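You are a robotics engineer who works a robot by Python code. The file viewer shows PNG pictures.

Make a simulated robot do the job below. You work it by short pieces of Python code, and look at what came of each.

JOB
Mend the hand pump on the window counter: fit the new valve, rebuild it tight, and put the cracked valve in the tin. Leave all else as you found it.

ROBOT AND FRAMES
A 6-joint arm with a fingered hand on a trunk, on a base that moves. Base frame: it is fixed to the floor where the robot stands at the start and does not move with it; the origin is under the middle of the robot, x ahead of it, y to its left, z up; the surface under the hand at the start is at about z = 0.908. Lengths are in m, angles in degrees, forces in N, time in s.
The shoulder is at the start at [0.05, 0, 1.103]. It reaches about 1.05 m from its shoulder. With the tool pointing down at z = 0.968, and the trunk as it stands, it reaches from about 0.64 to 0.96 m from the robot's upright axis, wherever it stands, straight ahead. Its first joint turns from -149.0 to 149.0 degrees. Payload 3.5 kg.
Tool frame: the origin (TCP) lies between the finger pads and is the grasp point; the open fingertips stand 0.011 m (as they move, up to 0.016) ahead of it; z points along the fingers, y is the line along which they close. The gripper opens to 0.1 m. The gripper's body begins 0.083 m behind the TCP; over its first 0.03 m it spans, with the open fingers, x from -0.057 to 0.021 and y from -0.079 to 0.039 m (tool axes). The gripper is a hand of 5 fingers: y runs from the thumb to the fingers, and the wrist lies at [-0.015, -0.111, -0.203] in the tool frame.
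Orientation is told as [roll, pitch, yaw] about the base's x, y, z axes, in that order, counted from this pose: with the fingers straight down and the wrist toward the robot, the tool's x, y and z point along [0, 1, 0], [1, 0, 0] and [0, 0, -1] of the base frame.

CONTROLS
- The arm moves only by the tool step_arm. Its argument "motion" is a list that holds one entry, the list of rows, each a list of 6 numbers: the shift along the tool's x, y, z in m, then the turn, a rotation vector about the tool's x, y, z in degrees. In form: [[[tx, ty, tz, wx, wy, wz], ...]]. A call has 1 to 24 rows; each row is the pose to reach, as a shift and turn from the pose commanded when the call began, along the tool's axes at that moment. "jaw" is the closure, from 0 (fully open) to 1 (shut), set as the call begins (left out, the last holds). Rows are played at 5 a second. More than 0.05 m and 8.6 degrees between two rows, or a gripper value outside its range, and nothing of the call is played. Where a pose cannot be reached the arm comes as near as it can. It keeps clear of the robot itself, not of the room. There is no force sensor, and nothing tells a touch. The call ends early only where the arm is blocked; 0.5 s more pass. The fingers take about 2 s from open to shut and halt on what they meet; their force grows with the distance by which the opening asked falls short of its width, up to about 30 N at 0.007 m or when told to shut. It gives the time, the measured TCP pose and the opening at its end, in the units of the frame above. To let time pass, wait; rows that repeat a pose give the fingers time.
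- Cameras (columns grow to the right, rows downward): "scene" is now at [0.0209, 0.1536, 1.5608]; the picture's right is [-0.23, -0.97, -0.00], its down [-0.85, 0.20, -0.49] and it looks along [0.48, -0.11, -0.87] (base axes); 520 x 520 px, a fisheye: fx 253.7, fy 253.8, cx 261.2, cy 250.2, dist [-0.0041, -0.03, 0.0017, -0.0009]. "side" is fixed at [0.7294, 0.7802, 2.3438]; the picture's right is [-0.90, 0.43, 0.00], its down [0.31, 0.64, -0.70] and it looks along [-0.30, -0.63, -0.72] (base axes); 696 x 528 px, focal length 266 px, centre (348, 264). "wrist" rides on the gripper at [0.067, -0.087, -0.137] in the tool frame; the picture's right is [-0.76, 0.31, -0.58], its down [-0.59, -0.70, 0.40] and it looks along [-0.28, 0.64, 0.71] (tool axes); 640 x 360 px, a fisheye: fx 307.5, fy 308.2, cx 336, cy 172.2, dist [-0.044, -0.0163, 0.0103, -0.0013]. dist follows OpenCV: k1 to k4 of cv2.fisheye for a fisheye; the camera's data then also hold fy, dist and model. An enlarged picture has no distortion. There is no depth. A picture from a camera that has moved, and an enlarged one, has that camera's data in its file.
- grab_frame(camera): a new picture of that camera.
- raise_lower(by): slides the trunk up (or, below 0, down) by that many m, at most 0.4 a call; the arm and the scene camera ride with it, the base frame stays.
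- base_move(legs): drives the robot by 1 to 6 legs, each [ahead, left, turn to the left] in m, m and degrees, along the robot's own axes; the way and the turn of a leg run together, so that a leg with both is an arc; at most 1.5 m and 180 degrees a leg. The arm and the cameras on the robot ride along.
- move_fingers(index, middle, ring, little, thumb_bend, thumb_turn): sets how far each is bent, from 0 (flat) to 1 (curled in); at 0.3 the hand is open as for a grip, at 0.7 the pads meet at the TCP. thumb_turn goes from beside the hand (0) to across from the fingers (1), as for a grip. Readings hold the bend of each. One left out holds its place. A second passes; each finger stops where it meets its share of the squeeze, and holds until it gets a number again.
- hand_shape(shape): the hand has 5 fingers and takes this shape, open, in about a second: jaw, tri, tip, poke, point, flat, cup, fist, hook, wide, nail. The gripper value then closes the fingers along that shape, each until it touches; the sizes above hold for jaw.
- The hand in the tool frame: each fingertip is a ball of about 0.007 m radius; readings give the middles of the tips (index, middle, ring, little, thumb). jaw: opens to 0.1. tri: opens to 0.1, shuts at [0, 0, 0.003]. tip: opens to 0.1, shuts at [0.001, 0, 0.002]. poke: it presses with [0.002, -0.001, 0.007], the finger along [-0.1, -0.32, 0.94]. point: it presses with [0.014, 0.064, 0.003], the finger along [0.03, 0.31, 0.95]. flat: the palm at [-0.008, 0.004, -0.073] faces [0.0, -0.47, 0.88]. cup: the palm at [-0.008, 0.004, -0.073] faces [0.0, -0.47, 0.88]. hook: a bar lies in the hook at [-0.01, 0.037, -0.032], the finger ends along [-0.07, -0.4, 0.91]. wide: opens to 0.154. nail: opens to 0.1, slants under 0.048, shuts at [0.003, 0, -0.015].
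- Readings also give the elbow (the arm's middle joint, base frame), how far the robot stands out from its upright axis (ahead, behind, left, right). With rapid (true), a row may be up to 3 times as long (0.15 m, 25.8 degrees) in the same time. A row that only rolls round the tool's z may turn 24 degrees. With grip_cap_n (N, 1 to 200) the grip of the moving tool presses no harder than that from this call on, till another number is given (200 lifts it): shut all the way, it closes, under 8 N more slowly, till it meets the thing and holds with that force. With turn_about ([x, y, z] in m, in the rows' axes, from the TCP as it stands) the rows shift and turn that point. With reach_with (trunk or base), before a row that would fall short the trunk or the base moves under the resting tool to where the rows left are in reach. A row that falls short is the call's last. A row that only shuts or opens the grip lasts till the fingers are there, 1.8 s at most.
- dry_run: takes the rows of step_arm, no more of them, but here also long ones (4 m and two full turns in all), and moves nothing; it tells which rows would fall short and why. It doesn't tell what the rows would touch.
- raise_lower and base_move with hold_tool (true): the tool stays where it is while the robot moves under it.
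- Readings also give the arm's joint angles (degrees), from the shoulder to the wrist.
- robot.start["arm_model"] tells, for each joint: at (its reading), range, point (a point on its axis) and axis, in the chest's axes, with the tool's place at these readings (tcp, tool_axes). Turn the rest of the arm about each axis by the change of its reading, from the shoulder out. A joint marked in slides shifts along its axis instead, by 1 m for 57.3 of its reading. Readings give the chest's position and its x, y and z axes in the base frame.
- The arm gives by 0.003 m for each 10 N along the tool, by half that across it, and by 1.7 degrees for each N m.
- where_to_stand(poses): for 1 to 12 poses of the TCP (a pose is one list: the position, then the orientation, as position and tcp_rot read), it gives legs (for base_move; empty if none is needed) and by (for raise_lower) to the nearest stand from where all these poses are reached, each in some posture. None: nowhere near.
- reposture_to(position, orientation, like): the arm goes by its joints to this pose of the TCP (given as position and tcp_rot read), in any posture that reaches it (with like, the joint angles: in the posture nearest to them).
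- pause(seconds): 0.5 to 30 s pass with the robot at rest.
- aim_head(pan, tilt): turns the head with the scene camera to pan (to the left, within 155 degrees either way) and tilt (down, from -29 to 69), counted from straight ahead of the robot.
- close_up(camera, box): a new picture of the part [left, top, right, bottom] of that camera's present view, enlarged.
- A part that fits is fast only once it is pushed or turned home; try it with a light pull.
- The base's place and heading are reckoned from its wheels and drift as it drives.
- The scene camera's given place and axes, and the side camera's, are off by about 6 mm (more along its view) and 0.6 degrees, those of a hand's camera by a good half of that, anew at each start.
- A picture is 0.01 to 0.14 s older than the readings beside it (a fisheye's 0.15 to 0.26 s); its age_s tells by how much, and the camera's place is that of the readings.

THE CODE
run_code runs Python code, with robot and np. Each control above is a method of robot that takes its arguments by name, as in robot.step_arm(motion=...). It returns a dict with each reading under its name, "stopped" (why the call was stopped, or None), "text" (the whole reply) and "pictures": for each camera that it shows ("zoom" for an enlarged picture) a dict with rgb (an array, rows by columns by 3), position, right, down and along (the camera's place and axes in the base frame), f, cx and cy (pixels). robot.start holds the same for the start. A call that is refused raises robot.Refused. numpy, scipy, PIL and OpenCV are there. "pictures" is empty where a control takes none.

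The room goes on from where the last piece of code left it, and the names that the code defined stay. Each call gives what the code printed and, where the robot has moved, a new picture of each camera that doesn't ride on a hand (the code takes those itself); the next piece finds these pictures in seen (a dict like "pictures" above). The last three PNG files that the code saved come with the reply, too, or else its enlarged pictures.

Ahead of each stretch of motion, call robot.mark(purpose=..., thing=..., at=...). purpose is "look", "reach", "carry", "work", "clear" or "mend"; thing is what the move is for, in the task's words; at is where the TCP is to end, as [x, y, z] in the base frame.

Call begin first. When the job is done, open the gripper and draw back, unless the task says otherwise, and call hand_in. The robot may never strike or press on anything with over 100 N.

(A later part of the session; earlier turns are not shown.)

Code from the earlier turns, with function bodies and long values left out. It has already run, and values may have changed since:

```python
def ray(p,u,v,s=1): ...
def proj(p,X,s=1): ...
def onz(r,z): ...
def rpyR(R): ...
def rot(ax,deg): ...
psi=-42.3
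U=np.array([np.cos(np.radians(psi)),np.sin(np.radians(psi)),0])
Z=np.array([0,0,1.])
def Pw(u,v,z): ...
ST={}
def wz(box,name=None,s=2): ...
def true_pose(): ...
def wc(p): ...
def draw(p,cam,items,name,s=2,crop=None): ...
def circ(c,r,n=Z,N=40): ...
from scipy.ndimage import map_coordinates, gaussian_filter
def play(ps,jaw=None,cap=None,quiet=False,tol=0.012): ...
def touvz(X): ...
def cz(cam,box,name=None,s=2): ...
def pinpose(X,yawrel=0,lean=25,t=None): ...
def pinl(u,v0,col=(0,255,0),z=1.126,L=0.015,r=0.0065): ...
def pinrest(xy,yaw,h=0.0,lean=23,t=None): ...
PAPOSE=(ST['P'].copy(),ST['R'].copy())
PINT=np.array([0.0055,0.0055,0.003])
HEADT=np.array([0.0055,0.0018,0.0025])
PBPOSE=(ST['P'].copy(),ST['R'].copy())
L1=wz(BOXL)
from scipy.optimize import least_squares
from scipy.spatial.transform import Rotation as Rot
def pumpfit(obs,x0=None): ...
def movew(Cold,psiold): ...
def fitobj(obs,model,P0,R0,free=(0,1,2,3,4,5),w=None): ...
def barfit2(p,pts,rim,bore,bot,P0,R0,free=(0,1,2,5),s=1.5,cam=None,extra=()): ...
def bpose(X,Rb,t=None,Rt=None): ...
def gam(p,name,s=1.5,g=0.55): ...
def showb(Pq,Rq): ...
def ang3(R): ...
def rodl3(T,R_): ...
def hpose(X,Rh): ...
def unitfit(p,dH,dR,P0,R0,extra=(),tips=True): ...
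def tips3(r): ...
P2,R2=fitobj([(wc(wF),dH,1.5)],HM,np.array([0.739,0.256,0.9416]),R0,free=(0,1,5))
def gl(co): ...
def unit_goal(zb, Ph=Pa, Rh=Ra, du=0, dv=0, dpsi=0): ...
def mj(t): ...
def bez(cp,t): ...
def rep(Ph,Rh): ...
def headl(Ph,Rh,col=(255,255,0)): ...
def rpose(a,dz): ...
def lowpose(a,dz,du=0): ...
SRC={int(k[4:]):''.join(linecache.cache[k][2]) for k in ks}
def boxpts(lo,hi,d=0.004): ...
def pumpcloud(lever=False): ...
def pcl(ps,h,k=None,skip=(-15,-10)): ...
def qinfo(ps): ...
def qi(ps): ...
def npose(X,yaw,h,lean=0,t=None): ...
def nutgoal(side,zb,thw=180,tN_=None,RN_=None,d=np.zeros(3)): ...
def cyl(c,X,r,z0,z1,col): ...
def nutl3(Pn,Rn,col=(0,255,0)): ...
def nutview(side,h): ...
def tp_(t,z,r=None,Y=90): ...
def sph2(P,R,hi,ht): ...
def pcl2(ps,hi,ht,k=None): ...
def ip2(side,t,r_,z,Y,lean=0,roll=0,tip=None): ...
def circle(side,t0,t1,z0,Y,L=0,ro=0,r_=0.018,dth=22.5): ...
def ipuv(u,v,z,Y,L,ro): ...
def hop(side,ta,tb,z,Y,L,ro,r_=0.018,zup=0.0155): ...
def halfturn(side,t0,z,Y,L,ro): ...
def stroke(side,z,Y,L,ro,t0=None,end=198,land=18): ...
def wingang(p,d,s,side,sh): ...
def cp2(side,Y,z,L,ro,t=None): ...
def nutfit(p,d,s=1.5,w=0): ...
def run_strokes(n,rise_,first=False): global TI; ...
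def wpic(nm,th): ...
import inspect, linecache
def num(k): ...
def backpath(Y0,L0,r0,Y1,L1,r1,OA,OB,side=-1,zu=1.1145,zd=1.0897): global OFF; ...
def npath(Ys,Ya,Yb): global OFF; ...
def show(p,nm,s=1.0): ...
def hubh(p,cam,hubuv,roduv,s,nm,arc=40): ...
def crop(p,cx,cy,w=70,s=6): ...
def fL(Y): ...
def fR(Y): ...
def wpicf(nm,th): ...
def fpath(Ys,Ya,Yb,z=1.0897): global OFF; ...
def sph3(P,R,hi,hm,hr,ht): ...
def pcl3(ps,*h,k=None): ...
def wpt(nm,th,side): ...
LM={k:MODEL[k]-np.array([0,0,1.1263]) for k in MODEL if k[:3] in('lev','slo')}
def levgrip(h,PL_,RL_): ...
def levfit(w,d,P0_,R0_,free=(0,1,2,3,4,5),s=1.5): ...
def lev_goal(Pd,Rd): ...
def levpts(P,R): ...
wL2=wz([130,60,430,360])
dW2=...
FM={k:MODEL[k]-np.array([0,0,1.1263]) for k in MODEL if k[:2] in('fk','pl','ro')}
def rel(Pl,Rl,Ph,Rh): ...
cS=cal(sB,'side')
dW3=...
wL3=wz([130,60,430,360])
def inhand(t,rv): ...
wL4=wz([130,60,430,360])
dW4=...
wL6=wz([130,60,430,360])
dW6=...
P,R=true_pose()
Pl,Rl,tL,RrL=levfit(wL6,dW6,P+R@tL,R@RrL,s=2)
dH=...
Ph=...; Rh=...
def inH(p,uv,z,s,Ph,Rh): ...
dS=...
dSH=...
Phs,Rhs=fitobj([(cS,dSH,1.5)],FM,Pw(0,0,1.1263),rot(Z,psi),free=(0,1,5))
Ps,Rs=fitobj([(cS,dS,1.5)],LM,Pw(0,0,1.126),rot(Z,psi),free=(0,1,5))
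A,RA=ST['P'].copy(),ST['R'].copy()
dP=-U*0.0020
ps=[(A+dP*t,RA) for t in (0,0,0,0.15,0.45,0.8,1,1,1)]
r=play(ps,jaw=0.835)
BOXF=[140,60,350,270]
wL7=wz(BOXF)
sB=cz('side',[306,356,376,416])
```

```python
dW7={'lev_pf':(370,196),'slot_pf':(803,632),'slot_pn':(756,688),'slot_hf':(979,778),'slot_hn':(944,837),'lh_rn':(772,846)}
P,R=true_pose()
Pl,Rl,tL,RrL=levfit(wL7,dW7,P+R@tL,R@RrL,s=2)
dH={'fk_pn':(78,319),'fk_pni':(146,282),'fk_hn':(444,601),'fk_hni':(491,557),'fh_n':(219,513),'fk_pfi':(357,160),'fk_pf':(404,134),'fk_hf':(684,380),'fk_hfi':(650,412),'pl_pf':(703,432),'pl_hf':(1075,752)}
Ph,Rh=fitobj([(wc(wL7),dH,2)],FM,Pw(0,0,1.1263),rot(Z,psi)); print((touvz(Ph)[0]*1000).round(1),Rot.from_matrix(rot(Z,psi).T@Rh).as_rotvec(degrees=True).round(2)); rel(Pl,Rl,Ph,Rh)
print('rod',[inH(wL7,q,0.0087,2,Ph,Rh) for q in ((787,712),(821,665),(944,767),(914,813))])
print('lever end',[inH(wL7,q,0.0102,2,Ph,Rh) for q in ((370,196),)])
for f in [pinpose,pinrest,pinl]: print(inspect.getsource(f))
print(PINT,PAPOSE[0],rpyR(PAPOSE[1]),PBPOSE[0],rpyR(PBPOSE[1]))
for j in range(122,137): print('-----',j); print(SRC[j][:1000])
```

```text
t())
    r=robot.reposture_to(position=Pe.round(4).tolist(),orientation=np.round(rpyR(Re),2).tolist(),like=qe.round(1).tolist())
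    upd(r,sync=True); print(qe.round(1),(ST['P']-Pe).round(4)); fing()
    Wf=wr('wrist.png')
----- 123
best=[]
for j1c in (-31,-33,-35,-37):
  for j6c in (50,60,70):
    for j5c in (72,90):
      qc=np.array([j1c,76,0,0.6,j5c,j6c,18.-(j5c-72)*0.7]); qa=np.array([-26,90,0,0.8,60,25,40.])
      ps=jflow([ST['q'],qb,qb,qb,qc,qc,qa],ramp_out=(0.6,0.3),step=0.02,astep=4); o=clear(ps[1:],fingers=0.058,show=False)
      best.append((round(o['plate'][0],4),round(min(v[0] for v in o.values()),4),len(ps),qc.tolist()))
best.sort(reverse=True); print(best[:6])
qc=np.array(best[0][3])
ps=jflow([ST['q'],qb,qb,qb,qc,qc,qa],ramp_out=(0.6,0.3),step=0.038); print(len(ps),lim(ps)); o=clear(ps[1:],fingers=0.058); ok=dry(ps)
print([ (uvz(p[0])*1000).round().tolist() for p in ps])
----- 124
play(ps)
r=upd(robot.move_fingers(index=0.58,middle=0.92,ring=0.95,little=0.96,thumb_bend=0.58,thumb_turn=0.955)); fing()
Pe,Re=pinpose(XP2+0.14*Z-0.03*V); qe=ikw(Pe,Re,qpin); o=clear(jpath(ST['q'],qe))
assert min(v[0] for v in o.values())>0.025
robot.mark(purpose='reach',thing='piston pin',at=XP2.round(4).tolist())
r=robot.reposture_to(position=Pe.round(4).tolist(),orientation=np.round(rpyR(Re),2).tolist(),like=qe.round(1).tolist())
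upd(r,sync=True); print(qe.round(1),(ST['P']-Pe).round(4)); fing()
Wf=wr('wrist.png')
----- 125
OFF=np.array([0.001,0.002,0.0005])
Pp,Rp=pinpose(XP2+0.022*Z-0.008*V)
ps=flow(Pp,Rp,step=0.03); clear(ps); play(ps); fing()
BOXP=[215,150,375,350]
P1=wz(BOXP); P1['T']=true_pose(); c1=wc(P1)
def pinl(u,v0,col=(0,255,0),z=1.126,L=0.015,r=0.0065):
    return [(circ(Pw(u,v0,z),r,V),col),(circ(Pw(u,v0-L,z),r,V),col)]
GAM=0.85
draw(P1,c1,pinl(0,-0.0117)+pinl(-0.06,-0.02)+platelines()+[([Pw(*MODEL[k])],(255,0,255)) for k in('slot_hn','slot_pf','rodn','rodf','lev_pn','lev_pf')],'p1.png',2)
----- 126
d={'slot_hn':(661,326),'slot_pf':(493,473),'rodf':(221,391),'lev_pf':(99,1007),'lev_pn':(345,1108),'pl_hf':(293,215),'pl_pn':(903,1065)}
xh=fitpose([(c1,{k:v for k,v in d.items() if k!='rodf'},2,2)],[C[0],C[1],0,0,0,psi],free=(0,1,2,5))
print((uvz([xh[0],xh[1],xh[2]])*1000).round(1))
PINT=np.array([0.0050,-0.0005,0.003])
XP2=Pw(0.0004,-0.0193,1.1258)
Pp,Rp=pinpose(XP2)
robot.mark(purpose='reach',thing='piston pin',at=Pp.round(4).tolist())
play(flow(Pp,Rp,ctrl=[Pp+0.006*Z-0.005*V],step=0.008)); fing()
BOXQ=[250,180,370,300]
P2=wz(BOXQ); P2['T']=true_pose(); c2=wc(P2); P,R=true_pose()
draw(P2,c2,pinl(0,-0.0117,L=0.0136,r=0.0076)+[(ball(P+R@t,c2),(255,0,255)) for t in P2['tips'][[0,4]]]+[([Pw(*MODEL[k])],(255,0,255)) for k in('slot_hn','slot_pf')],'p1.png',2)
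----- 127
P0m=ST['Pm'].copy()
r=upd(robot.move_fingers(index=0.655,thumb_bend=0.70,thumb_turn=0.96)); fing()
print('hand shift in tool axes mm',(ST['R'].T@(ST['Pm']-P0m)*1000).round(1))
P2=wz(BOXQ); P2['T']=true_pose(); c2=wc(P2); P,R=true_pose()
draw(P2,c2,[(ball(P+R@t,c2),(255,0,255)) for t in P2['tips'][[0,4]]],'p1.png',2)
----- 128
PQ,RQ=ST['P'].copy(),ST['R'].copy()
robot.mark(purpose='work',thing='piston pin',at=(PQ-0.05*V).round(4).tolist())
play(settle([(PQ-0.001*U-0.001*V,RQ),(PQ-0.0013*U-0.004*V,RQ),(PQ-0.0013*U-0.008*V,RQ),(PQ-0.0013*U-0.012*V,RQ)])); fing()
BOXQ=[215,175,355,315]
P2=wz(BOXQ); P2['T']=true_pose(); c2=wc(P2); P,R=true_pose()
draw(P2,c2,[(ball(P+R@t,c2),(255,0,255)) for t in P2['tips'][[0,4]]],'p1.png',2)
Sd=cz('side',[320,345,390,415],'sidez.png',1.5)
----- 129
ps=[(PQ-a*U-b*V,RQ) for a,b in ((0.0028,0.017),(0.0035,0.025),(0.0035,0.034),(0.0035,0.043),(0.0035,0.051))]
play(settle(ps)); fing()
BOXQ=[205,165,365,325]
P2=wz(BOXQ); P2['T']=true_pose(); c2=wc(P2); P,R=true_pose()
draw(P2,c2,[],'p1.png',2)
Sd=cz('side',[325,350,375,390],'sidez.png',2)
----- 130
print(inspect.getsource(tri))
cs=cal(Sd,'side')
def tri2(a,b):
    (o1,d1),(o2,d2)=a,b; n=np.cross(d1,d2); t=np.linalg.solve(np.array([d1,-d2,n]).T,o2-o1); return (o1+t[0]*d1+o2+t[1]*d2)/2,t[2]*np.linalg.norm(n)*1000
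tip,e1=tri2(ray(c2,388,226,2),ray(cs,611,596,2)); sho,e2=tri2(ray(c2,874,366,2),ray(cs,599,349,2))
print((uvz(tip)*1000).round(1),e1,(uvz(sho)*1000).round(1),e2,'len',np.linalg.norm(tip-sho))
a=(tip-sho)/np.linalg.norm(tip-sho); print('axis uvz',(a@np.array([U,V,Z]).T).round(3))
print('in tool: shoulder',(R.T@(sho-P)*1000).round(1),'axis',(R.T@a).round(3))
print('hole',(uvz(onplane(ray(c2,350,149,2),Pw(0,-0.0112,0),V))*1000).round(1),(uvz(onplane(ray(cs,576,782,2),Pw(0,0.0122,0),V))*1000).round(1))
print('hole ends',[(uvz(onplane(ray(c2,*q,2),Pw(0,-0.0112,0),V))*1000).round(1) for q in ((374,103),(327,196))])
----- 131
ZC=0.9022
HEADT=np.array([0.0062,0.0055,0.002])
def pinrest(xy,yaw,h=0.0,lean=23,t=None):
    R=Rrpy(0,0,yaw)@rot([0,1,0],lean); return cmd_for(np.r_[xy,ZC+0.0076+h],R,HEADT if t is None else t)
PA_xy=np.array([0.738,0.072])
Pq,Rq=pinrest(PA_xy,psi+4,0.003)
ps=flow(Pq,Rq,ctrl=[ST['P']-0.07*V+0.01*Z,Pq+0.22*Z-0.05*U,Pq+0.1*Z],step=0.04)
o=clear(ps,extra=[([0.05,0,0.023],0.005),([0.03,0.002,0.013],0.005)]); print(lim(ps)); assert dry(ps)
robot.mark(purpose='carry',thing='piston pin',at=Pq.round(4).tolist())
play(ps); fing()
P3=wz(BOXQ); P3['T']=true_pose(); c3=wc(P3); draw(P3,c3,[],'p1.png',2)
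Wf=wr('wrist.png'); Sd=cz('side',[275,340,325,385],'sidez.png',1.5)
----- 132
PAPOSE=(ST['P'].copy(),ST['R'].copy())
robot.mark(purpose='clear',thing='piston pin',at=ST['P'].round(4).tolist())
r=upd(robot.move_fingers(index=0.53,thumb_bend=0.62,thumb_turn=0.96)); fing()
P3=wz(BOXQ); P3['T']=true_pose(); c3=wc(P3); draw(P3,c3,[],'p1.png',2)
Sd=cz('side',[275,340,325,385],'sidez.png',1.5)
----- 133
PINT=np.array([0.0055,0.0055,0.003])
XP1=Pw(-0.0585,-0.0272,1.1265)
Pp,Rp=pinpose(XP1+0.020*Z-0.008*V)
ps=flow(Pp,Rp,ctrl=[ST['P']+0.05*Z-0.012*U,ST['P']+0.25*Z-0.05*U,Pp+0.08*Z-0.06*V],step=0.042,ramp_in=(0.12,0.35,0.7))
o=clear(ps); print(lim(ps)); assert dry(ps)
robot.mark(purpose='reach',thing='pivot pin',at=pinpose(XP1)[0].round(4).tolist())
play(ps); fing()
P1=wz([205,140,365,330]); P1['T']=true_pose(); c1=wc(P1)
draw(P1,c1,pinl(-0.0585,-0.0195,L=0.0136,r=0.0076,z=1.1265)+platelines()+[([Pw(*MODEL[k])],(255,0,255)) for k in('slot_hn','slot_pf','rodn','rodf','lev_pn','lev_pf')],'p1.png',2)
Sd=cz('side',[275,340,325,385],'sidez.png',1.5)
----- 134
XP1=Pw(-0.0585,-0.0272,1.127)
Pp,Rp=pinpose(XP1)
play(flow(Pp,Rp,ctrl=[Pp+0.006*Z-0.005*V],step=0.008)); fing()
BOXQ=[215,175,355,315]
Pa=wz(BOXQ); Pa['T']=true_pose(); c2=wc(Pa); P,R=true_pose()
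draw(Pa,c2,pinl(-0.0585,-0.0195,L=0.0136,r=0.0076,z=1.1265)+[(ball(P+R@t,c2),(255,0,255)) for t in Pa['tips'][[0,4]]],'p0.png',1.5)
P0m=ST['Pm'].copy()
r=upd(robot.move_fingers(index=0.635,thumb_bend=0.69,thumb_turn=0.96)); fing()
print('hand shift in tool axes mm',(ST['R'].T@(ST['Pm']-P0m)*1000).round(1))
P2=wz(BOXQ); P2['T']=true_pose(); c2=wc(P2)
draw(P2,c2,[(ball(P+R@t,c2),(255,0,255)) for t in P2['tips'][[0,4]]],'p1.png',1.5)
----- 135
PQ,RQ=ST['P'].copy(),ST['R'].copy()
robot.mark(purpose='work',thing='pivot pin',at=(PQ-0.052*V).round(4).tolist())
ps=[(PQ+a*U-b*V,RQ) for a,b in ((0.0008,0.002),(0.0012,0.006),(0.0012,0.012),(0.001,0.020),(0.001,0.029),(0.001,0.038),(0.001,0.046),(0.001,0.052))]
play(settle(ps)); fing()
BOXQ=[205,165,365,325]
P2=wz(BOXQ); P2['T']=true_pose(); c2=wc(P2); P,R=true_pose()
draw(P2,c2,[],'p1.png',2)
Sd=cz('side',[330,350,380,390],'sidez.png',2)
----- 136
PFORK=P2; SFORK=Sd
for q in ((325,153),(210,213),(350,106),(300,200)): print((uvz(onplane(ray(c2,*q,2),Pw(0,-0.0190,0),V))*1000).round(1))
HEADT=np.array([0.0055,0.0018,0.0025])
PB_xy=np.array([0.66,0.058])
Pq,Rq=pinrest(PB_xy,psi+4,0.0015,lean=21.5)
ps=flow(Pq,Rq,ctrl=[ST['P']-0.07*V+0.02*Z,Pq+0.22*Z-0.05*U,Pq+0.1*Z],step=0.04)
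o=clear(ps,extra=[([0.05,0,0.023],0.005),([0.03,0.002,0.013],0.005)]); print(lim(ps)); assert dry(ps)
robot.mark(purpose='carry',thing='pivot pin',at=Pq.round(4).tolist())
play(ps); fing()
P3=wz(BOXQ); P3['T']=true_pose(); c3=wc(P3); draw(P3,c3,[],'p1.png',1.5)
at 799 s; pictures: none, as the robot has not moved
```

```python
rel(Pl,Rl,Ph,Rh); print((touvz(Ph)[0]*1000).round(1),Rot.from_matrix(rot(Z,psi).T@Rh).as_rotvec(degrees=True).round(2))
print('rod',[inH(wL7,q,0.0087,2,Ph,Rh) for q in ((787,712),(821,665),(944,767),(914,813))])
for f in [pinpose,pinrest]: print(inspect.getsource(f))
print(PINT,HEADT,PAPOSE[0],rpyR(PAPOSE[1]),PBPOSE[0],rpyR(PBPOSE[1]),globals().get('qpin'))
for j in range(117,123): print('-----',j); print(SRC[j][:900])
sP=cz('side',[280,350,316,380],'a.png',1.5); gam(P2,'b.png',1.5); cP=cz('scene',[245,152,285,197],'c.png',1.5)
```

```text
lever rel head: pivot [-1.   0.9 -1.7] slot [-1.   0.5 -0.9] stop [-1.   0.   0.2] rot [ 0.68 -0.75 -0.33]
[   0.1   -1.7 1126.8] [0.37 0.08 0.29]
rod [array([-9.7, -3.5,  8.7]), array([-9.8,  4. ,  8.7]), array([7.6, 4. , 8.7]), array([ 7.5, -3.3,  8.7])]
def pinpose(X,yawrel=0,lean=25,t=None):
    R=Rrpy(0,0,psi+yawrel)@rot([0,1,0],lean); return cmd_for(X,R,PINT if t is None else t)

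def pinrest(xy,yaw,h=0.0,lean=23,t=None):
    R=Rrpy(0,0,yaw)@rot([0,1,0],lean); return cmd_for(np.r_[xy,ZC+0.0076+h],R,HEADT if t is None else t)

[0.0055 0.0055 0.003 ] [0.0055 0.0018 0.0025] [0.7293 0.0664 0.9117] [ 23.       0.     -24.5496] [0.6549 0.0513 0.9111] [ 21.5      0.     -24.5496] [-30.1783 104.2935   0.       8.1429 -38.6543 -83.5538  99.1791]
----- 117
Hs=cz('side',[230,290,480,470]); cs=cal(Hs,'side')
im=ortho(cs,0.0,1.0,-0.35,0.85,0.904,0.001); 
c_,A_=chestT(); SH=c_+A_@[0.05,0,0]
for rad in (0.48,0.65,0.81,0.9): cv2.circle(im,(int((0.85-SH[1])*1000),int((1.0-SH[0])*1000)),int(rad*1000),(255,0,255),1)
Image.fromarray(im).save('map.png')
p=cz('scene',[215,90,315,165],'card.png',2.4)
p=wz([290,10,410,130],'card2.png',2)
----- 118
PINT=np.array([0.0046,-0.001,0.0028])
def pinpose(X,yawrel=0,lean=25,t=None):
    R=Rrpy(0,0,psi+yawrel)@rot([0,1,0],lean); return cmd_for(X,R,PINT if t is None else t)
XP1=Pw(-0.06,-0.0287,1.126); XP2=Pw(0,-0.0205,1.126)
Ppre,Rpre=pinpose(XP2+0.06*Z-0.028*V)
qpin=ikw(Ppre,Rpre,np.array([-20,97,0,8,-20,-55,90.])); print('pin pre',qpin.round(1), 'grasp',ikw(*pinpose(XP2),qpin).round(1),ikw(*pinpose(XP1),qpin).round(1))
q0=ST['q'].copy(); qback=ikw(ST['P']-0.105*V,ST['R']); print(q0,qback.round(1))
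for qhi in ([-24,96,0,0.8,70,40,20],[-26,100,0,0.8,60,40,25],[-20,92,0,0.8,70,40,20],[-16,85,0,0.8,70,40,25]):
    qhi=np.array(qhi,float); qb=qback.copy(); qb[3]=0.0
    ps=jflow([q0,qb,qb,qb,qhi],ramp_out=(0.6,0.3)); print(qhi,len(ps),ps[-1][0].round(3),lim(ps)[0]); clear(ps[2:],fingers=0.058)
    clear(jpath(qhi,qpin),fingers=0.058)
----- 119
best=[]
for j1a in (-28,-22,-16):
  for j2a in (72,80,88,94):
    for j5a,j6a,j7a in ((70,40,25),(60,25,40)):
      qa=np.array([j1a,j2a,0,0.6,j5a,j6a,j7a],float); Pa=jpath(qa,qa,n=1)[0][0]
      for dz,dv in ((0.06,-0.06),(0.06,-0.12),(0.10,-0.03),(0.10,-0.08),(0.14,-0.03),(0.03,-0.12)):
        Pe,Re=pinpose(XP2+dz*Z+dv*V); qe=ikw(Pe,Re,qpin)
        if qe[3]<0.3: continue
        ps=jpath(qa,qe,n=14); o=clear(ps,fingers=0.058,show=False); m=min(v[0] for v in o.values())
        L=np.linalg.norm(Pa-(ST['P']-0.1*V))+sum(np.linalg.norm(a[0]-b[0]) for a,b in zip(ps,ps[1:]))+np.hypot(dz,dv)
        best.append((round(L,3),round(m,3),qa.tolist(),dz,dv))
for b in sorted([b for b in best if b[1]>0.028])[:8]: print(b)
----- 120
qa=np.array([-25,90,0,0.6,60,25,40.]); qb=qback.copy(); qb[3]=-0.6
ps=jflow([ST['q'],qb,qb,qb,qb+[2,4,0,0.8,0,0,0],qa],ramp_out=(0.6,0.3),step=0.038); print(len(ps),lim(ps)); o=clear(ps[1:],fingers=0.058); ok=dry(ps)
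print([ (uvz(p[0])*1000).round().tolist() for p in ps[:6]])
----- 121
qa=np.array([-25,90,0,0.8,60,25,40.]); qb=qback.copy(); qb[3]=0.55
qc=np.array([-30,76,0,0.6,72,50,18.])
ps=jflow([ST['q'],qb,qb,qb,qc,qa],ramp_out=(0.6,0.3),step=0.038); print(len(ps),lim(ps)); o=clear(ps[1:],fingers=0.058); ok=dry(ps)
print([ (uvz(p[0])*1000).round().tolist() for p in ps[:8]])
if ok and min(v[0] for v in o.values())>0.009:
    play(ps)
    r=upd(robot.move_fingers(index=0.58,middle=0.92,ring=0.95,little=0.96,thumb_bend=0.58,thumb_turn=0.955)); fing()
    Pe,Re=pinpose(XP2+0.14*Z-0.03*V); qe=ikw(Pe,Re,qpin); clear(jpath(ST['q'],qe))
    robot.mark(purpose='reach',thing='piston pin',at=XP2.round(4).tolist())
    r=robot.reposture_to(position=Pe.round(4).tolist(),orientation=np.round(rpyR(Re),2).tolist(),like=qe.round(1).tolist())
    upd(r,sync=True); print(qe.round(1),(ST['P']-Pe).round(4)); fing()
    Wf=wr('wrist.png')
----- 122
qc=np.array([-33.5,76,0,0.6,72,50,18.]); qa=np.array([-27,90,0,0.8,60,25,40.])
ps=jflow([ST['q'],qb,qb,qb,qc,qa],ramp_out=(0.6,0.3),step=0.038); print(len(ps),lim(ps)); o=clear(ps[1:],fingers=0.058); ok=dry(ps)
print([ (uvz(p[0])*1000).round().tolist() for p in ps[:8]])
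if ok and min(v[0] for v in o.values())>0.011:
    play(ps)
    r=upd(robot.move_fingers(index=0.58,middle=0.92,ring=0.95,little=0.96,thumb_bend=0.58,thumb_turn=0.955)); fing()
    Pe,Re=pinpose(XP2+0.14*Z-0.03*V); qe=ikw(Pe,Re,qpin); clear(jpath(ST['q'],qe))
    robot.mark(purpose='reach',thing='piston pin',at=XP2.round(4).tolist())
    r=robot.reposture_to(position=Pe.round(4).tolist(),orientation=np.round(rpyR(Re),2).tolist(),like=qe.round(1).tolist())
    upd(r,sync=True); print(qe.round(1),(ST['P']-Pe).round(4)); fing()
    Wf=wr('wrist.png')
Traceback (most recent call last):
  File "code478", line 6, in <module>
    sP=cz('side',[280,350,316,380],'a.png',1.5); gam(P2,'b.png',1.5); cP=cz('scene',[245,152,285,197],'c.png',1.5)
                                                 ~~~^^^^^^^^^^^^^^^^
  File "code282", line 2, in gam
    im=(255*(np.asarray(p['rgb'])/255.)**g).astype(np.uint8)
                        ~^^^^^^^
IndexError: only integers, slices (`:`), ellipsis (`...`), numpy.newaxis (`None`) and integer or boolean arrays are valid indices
at 799 s; pictures: a.png
```

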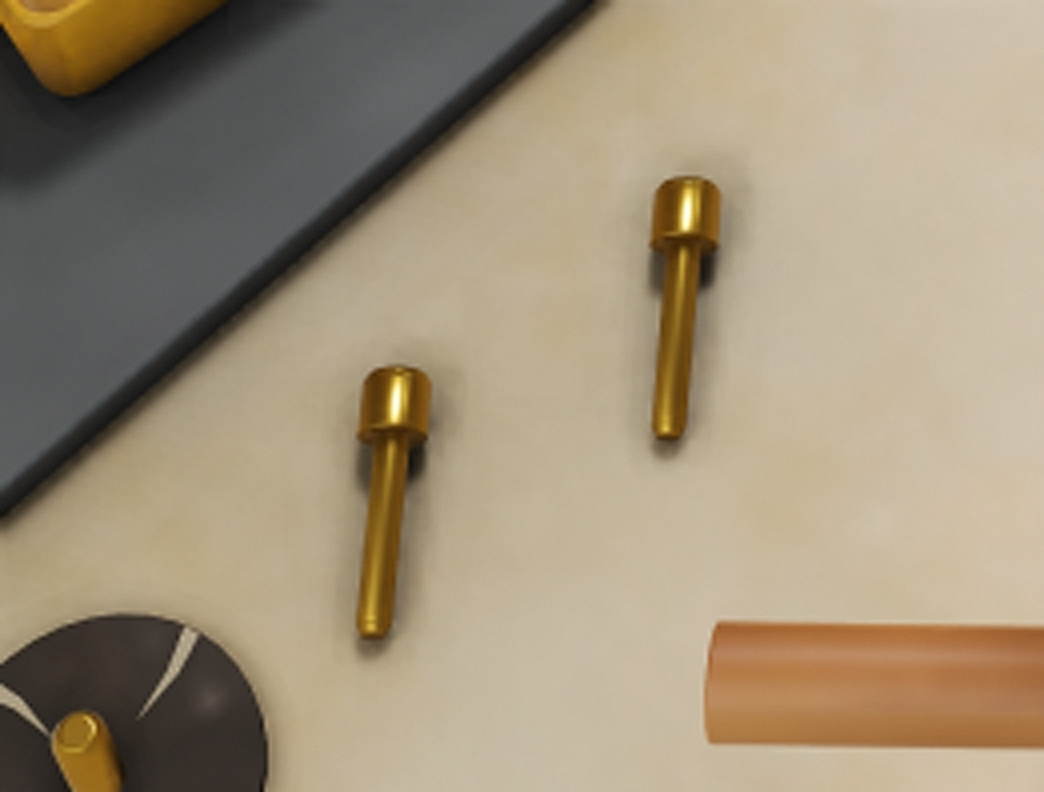

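```python
def holefit(p,c0,Rf,r0=0.00475,cam=None,rng=0.0012,nm=None,arcs=None):
    # circle in the plane normal to Rf[:,1]; returns the centre's shift along Rf x,z and the radius
    cam=cam or wc(p); G=gaussian_filter(np.asarray(p['rgb']).astype(float),(0.8,0.8,0)); t=np.radians(np.arange(0,360,6.))
    D=np.outer(np.cos(t),Rf[:,0])+np.outer(np.sin(t),Rf[:,2]); c=np.array(c0,float); r=r0
    for g in (rng,rng*0.6,rng*0.4):
        offs=np.linspace(-g,g,41); prof=[]
        for o in offs:
            uv=proj(cam,c+(r+o)*D); prof.append(np.stack([map_coordinates(G[...,k],[uv[:,1],uv[:,0]],order=1) for k in range(3)],1))
        gr=np.linalg.norm(np.gradient(np.array(prof),axis=0),axis=2); j=gr.argmax(0); w=gr.max(0); w=np.minimum(w,np.percentile(w,60))
        A_=np.c_[np.cos(t),np.sin(t),np.ones(len(t))]
        sol=least_squares(lambda x:(A_@x-offs[j]*1000)*w/w.max(),np.zeros(3),loss='cauchy',f_scale=0.1)
        c=c+(sol.x[0]*Rf[:,0]+sol.x[1]*Rf[:,2])/1000; r+=sol.x[2]/1000
    if nm: draw(p,cam,[(circ(c,r,Rf[:,1]),(255,255,0))],nm,1.5)
    return c,r
dHc={k:v for k,v in dH.items() if k!='fh_n'}
Ph,Rh=fitobj([(wc(wL7),dHc,2)],FM,Pw(0,0,1.1263),rot(Z,psi))
c_,r_=holefit(wL7,Ph+Rh@FM['fh_n'],Rh,nm='a.png'); print('fork hole',(Rh.T@(c_-Ph)*1000).round(2),r_*1000)
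c_,r_=holefit(wL7,Pl+Rl@LM['lh_rn'],Rl); print('lever rod hole in head',(Rh.T@(c_-Ph)*1000).round(2),r_*1000)
for w_,d_ in ((wL2,dW2),(wL3,dW3),(wL4,dW4)):
    P,R=w_['T']; Pq,Rq=fitobj([(wc(w_),{k:v for k,v in d_.items() if k[:2]!='lh'},2)],LM,P+R@tL,R@RrL)
    for k in ('lh_pn','lh_rn'):
        c_,r_=holefit(w_,Pq+Rq@LM[k],Rq); print(k,(Rq.T@(c_-Pq)*1000).round(2),round(r_*1000,2))
print('lever top at end / slot, in head',(Rh.T@(Pl+Rl@LM['lev_pf']-Ph)*1000).round(2))
cB=cz('scene',[160,152,190,177]); gam(cB,'b.png',1.5,g=0.6)
```

```text
rms 0.84 max 1.6
fork hole [-59.42 -19.5    0.27] 4.434484084804896
lever rod hole in head [ -1.12 -11.12  -1.02] 4.5804976185775095
rms 1.02 max 1.9
lh_pn [-59.99 -11.7   -0.35] 4.64
lh_rn [ -0.23 -11.7   -0.17] 4.68
rms 0.69 max 1.6
lh_pn [-60.18 -11.7    0.1 ] 4.64
lh_rn [ -0.26 -11.7   -0.34] 4.65
rms 0.76 max 2.0
lh_pn [-60.1  -11.7   -0.06] 4.59
lh_rn [ -0.34 -11.7   -0.26] 4.65
lever top at end / slot, in head [-72.47  12.68   9.01]
at 799 s; pictures: a.png, b.png
```

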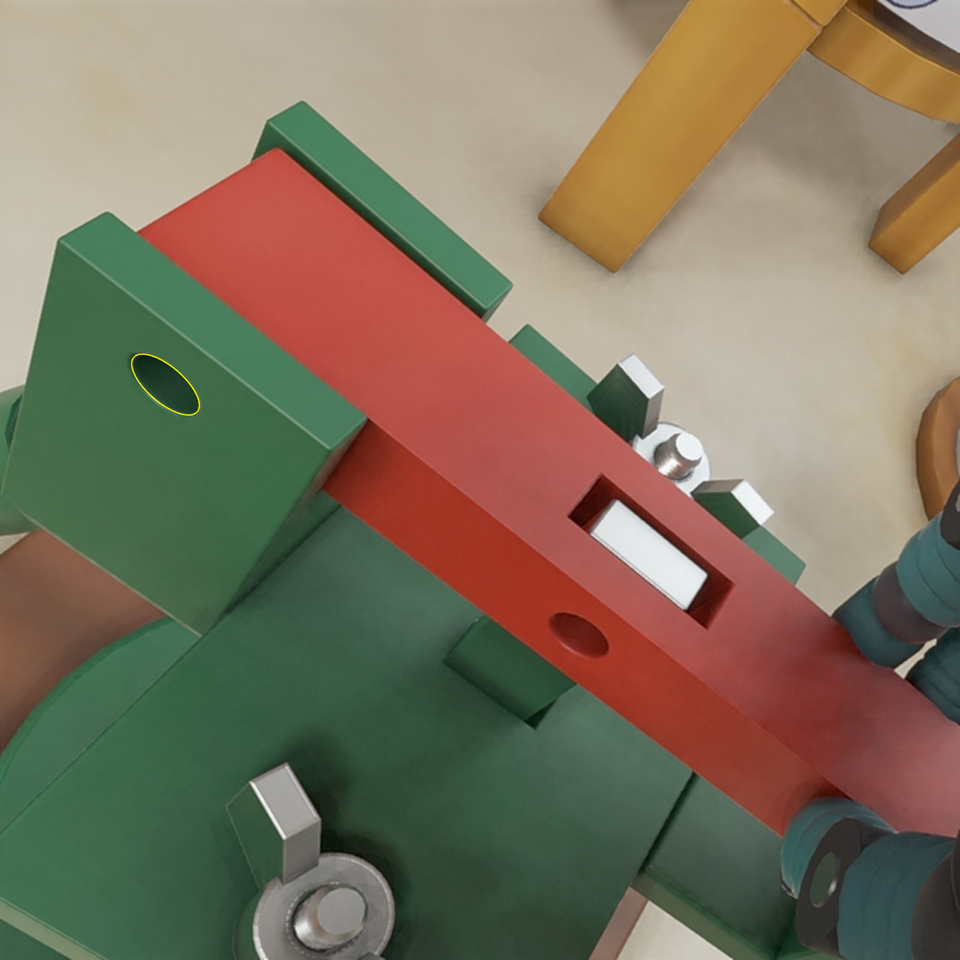

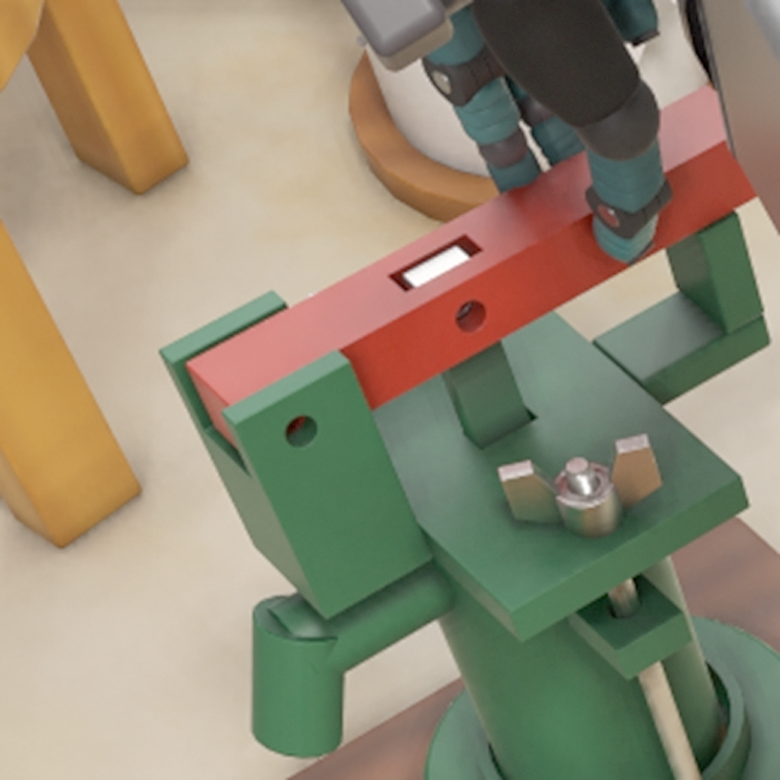

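```python
d1={'lev_pf':(298,37),'slot_pf':(843,515),'slot_pn':(800,593),'slot_hf':(1061,668),'slot_hn':(1029,752),'lh_rn':(826,775)}
h1={'fk_pni':(44,184),'fk_hni':(469,471),'fk_hn':(417,531),'fk_hfi':(633,252),'fk_hf':(668,208),'fh_n':(149,440)}
C_old=np.array([0.5296,0.3378,1.1263]); R_old=rot(Z,-28.55)
Pq,Rq=fitobj([(wc(L1),d1,2)],LM,C_old,R_old,free=(0,1,2,4,5)); Pk,Rk=fitobj([(wc(L1),h1,2)],FM,C_old,R_old,free=(0,1,2,5)); rel(Pq,Rq,Pk,Rk)
A,RA=ST['P'].copy(),ST['R'].copy(); dP=U*0.0010
ps=[(A+dP*t,RA) for t in (0.3,0.7,1,1)]
robot.mark(purpose='work',thing='pump lever, line its holes up with the fork',at=[float(v) for v in A+dP])
r=play(ps); print(r['fingertips'],r['bend'])
sB=cz('side',[306,356,376,416]); gam(sB,'c.png',1.5,g=0.9)
wL8=wz(BOXF); wL8['T']=true_pose(); gam(wL8,'b.png',2)
```

```text
rms 1.05 max 1.9
rms 3.02 max 7.2
lever rel head: pivot [ 0.4  0.8 -1.7] slot [ 0.4  1.1 -1.6] stop [ 0.4  1.5 -1.4] rot [ 0.06 -0.12  0.25]
t 800.3 stop None pos [0.5733 0.3172 1.1312] rpy [-3.0, -2.8, 66.4] gap 0.0189 err mm [-1.7  0.6 -1.5] deg [-0.29  0.14  0.21] q [-14.5 100.4   0.   10.6   9.9 -61.6 -19.8] chest z 1.2092
[[0.0096, 0.0169, 0.0041], [-0.0087, 0.0156, 0.0041], [-0.0228, -0.019, -0.0549], [-0.0316, -0.017, -0.0625], [-0.0002, -0.0173, 0.003]] [0.62, 0.63, 1.0, 1.0, 0.62, 1.0]
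at 800 s; pictures: scene, side, c.png, b.png
```

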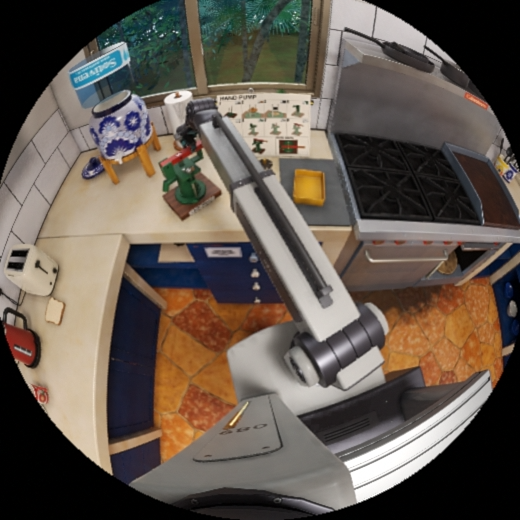

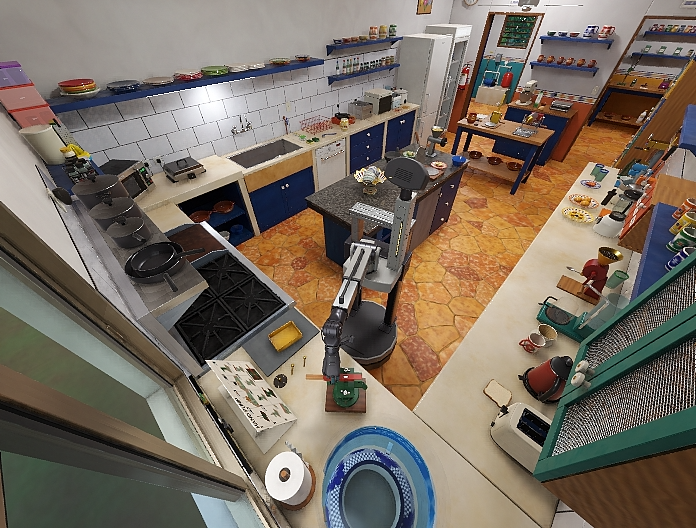

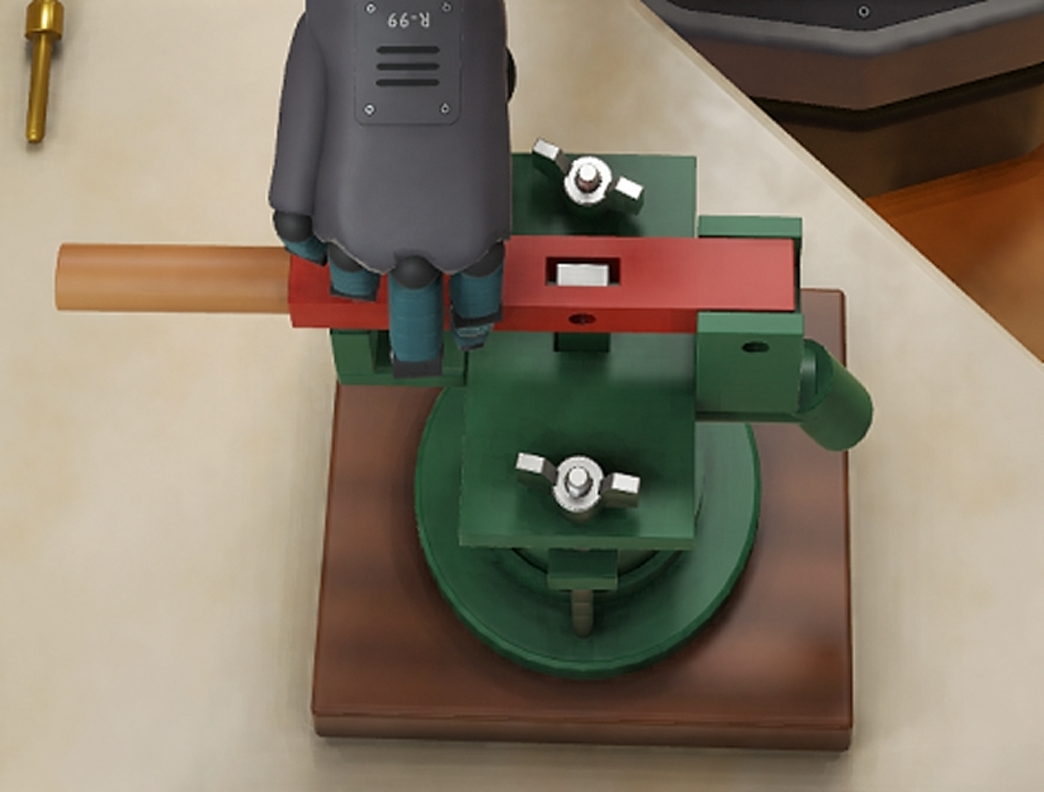

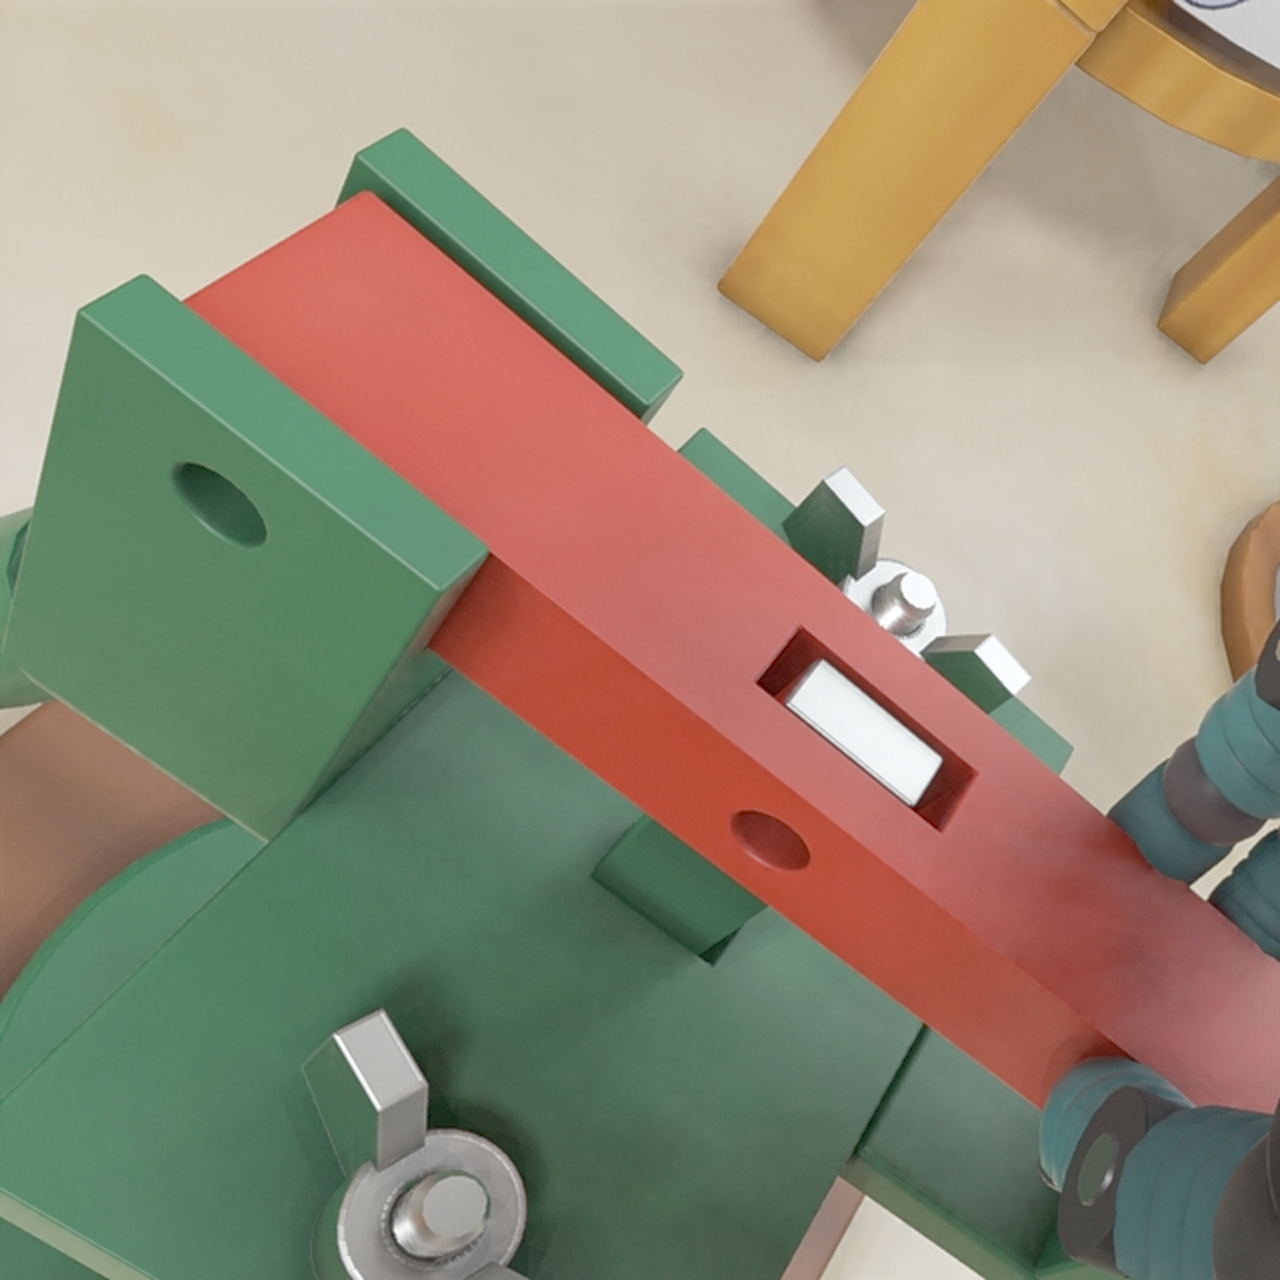

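```python
A,RA=ST['P'].copy(),ST['R'].copy(); dP=U*0.0015
ps=[(A+dP*t,RA) for t in (0.3,0.7,1,1)]
robot.mark(purpose='work',thing='pump lever, line its holes up with the fork',at=[float(v) for v in A+dP])
r=play(ps); print(r['fingertips'],r['bend'])
sB=cz('side',[306,356,376,416]); gam(sB,'c.png',1.5,g=0.9)
wL8=wz(BOXF); wL8['T']=true_pose(); gam(wL8,'b.png',2)
```

```text
t 801.6 stop None pos [0.5765 0.3173 1.1318] rpy [-3.0, -2.9, 66.5] gap 0.0178 err mm [ 0.1  1.4 -0.9] deg [-0.2   0.1   0.31] q [-14.4 100.5   0.   10.6  10.  -61.6 -19.9] chest z 1.2092
[[0.0096, 0.0169, 0.0041], [-0.0079, 0.0168, 0.0034], [-0.0228, -0.019, -0.0549], [-0.0316, -0.017, -0.0625], [-0.0002, -0.018, 0.0027]] [0.6, 0.62, 1.0, 1.0, 0.62, 1.0]
at 802 s; pictures: scene, side, c.png, b.png
```

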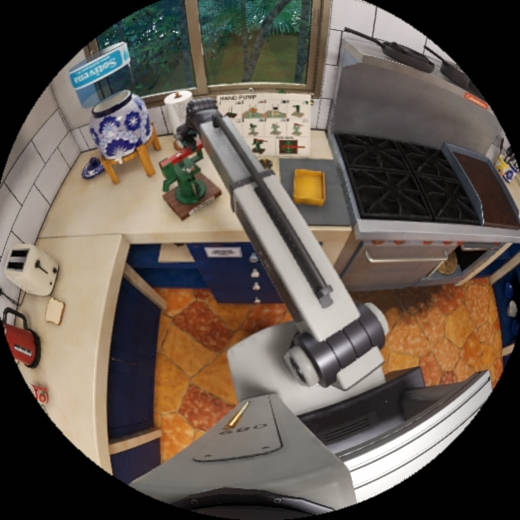

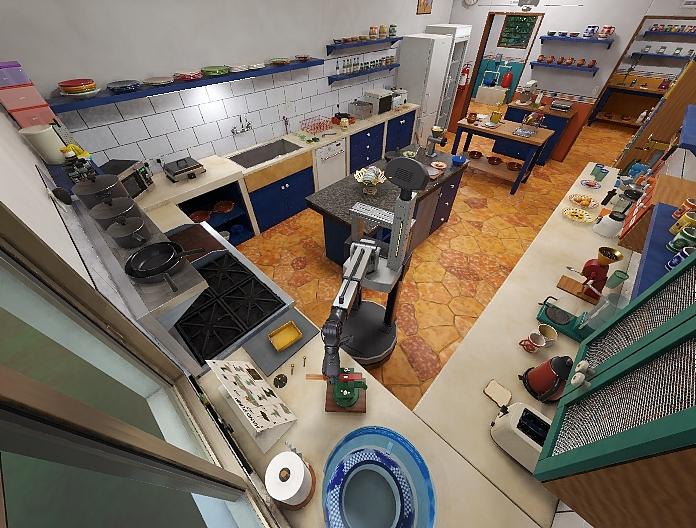

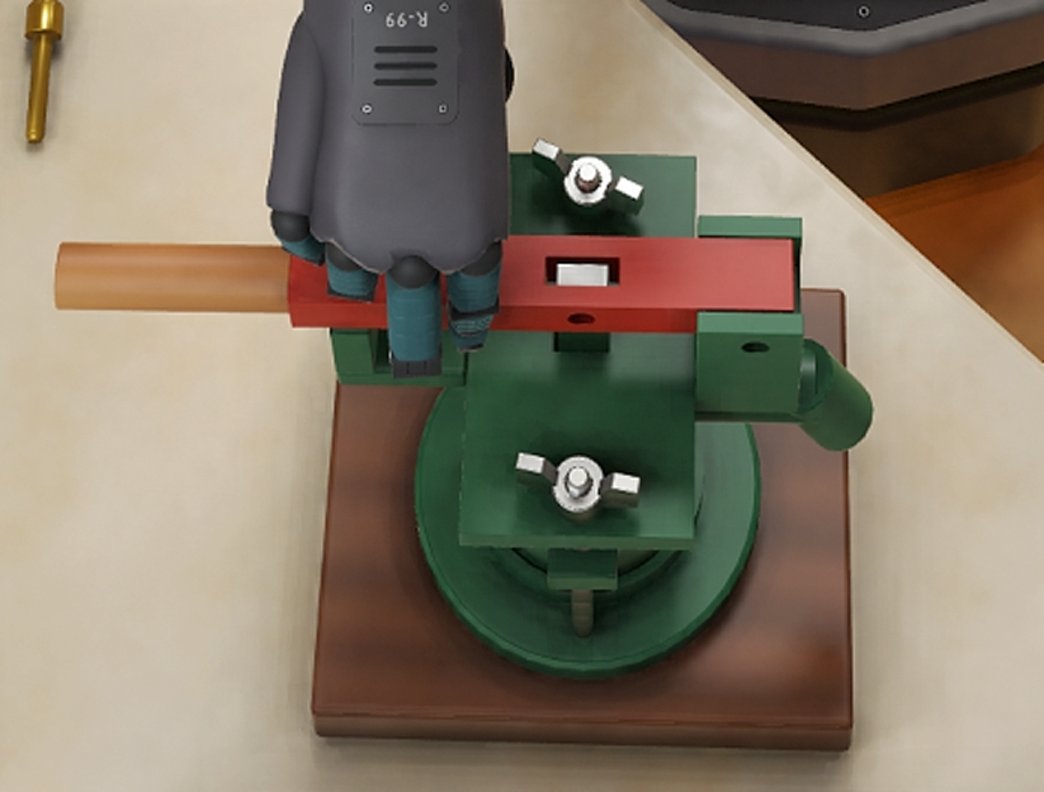

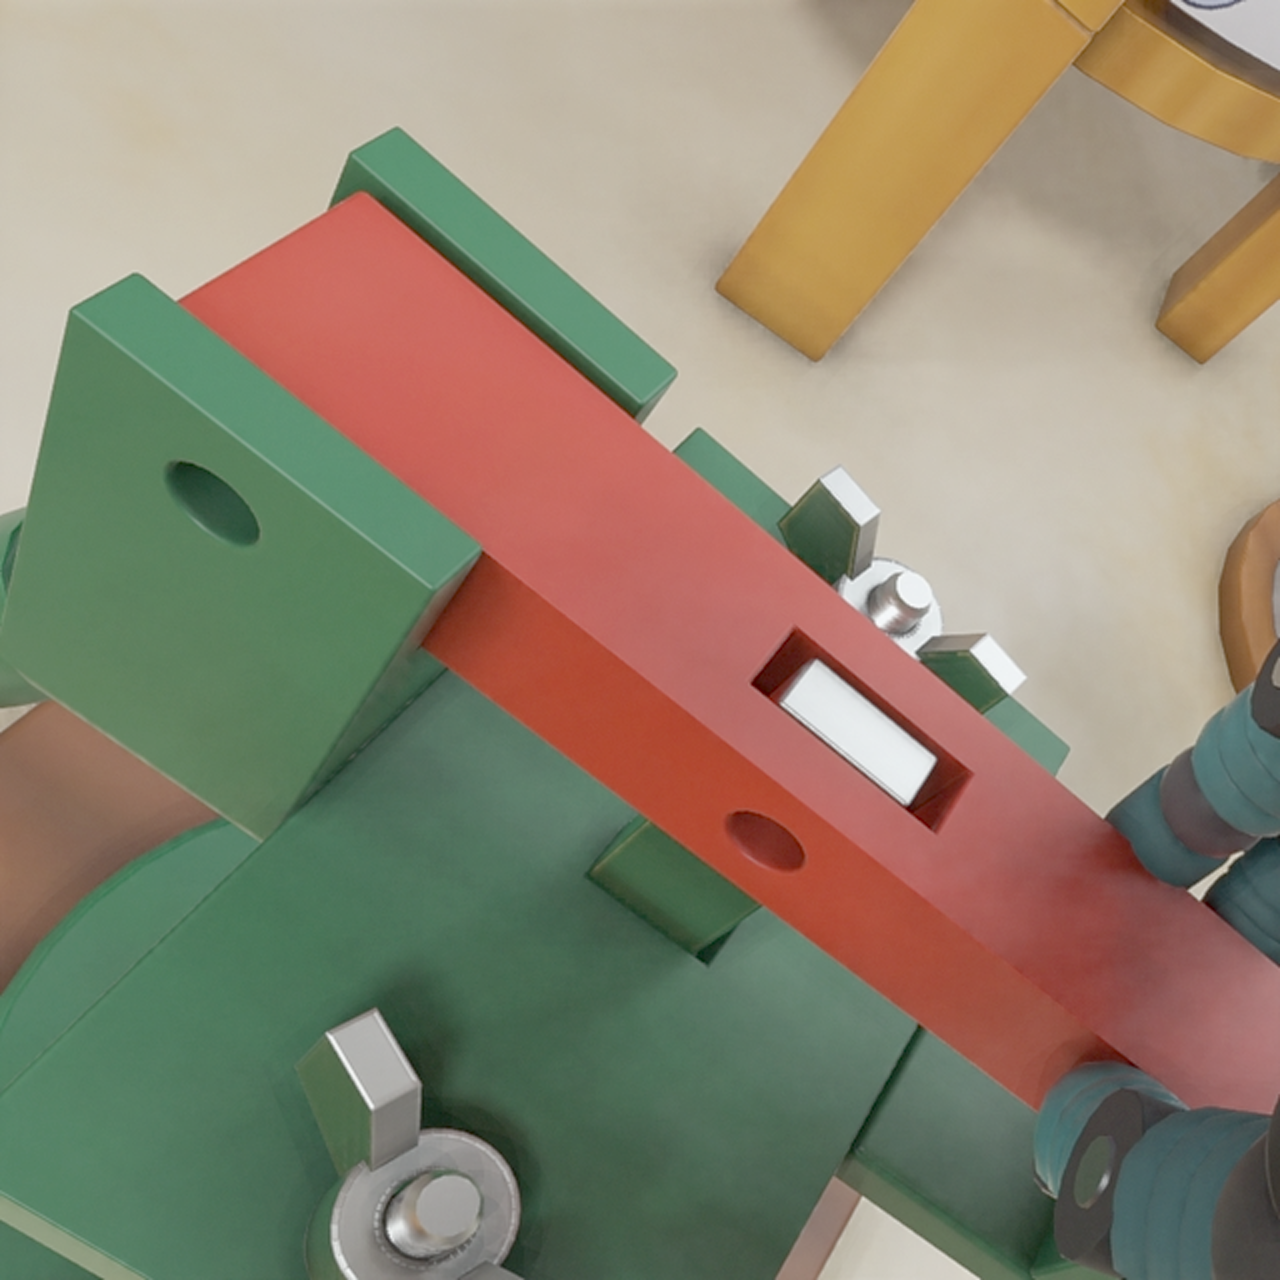

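```python
A,RA=ST['P'].copy(),ST['R'].copy(); dP=U*0.0011
ps=[(A+dP*t,RA) for t in (0.35,0.75,1,1)]
robot.mark(purpose='work',thing='pump lever, line its holes up with the fork',at=[float(v) for v in A+dP])
r=play(ps); print(r['fingertips'],r['bend'])
sB=cz('side',[306,356,376,416]); gam(sB,'c.png',1.5,g=0.9)
wL8=wz(BOXF); wL8['T']=true_pose(); gam(wL8,'b.png',2)
```

```text
t 803.0 stop None pos [0.5759 0.3159 1.1316] rpy [-3.0, -2.9, 66.5] gap 0.0178 err mm [-1.4  0.5 -1.1] deg [-0.2   0.1   0.31] q [-14.3 100.4   0.   10.6  10.  -61.7 -20. ] chest z 1.2092
[[0.0083, 0.0154, 0.0042], [-0.0089, 0.0159, 0.0047], [-0.0228, -0.019, -0.0549], [-0.0322, -0.0176, -0.0638], [-0.0002, -0.018, 0.0027]] [0.61, 0.63, 1.0, 1.0, 0.62, 1.0]
at 803 s; pictures: scene, side, c.png, b.png
```

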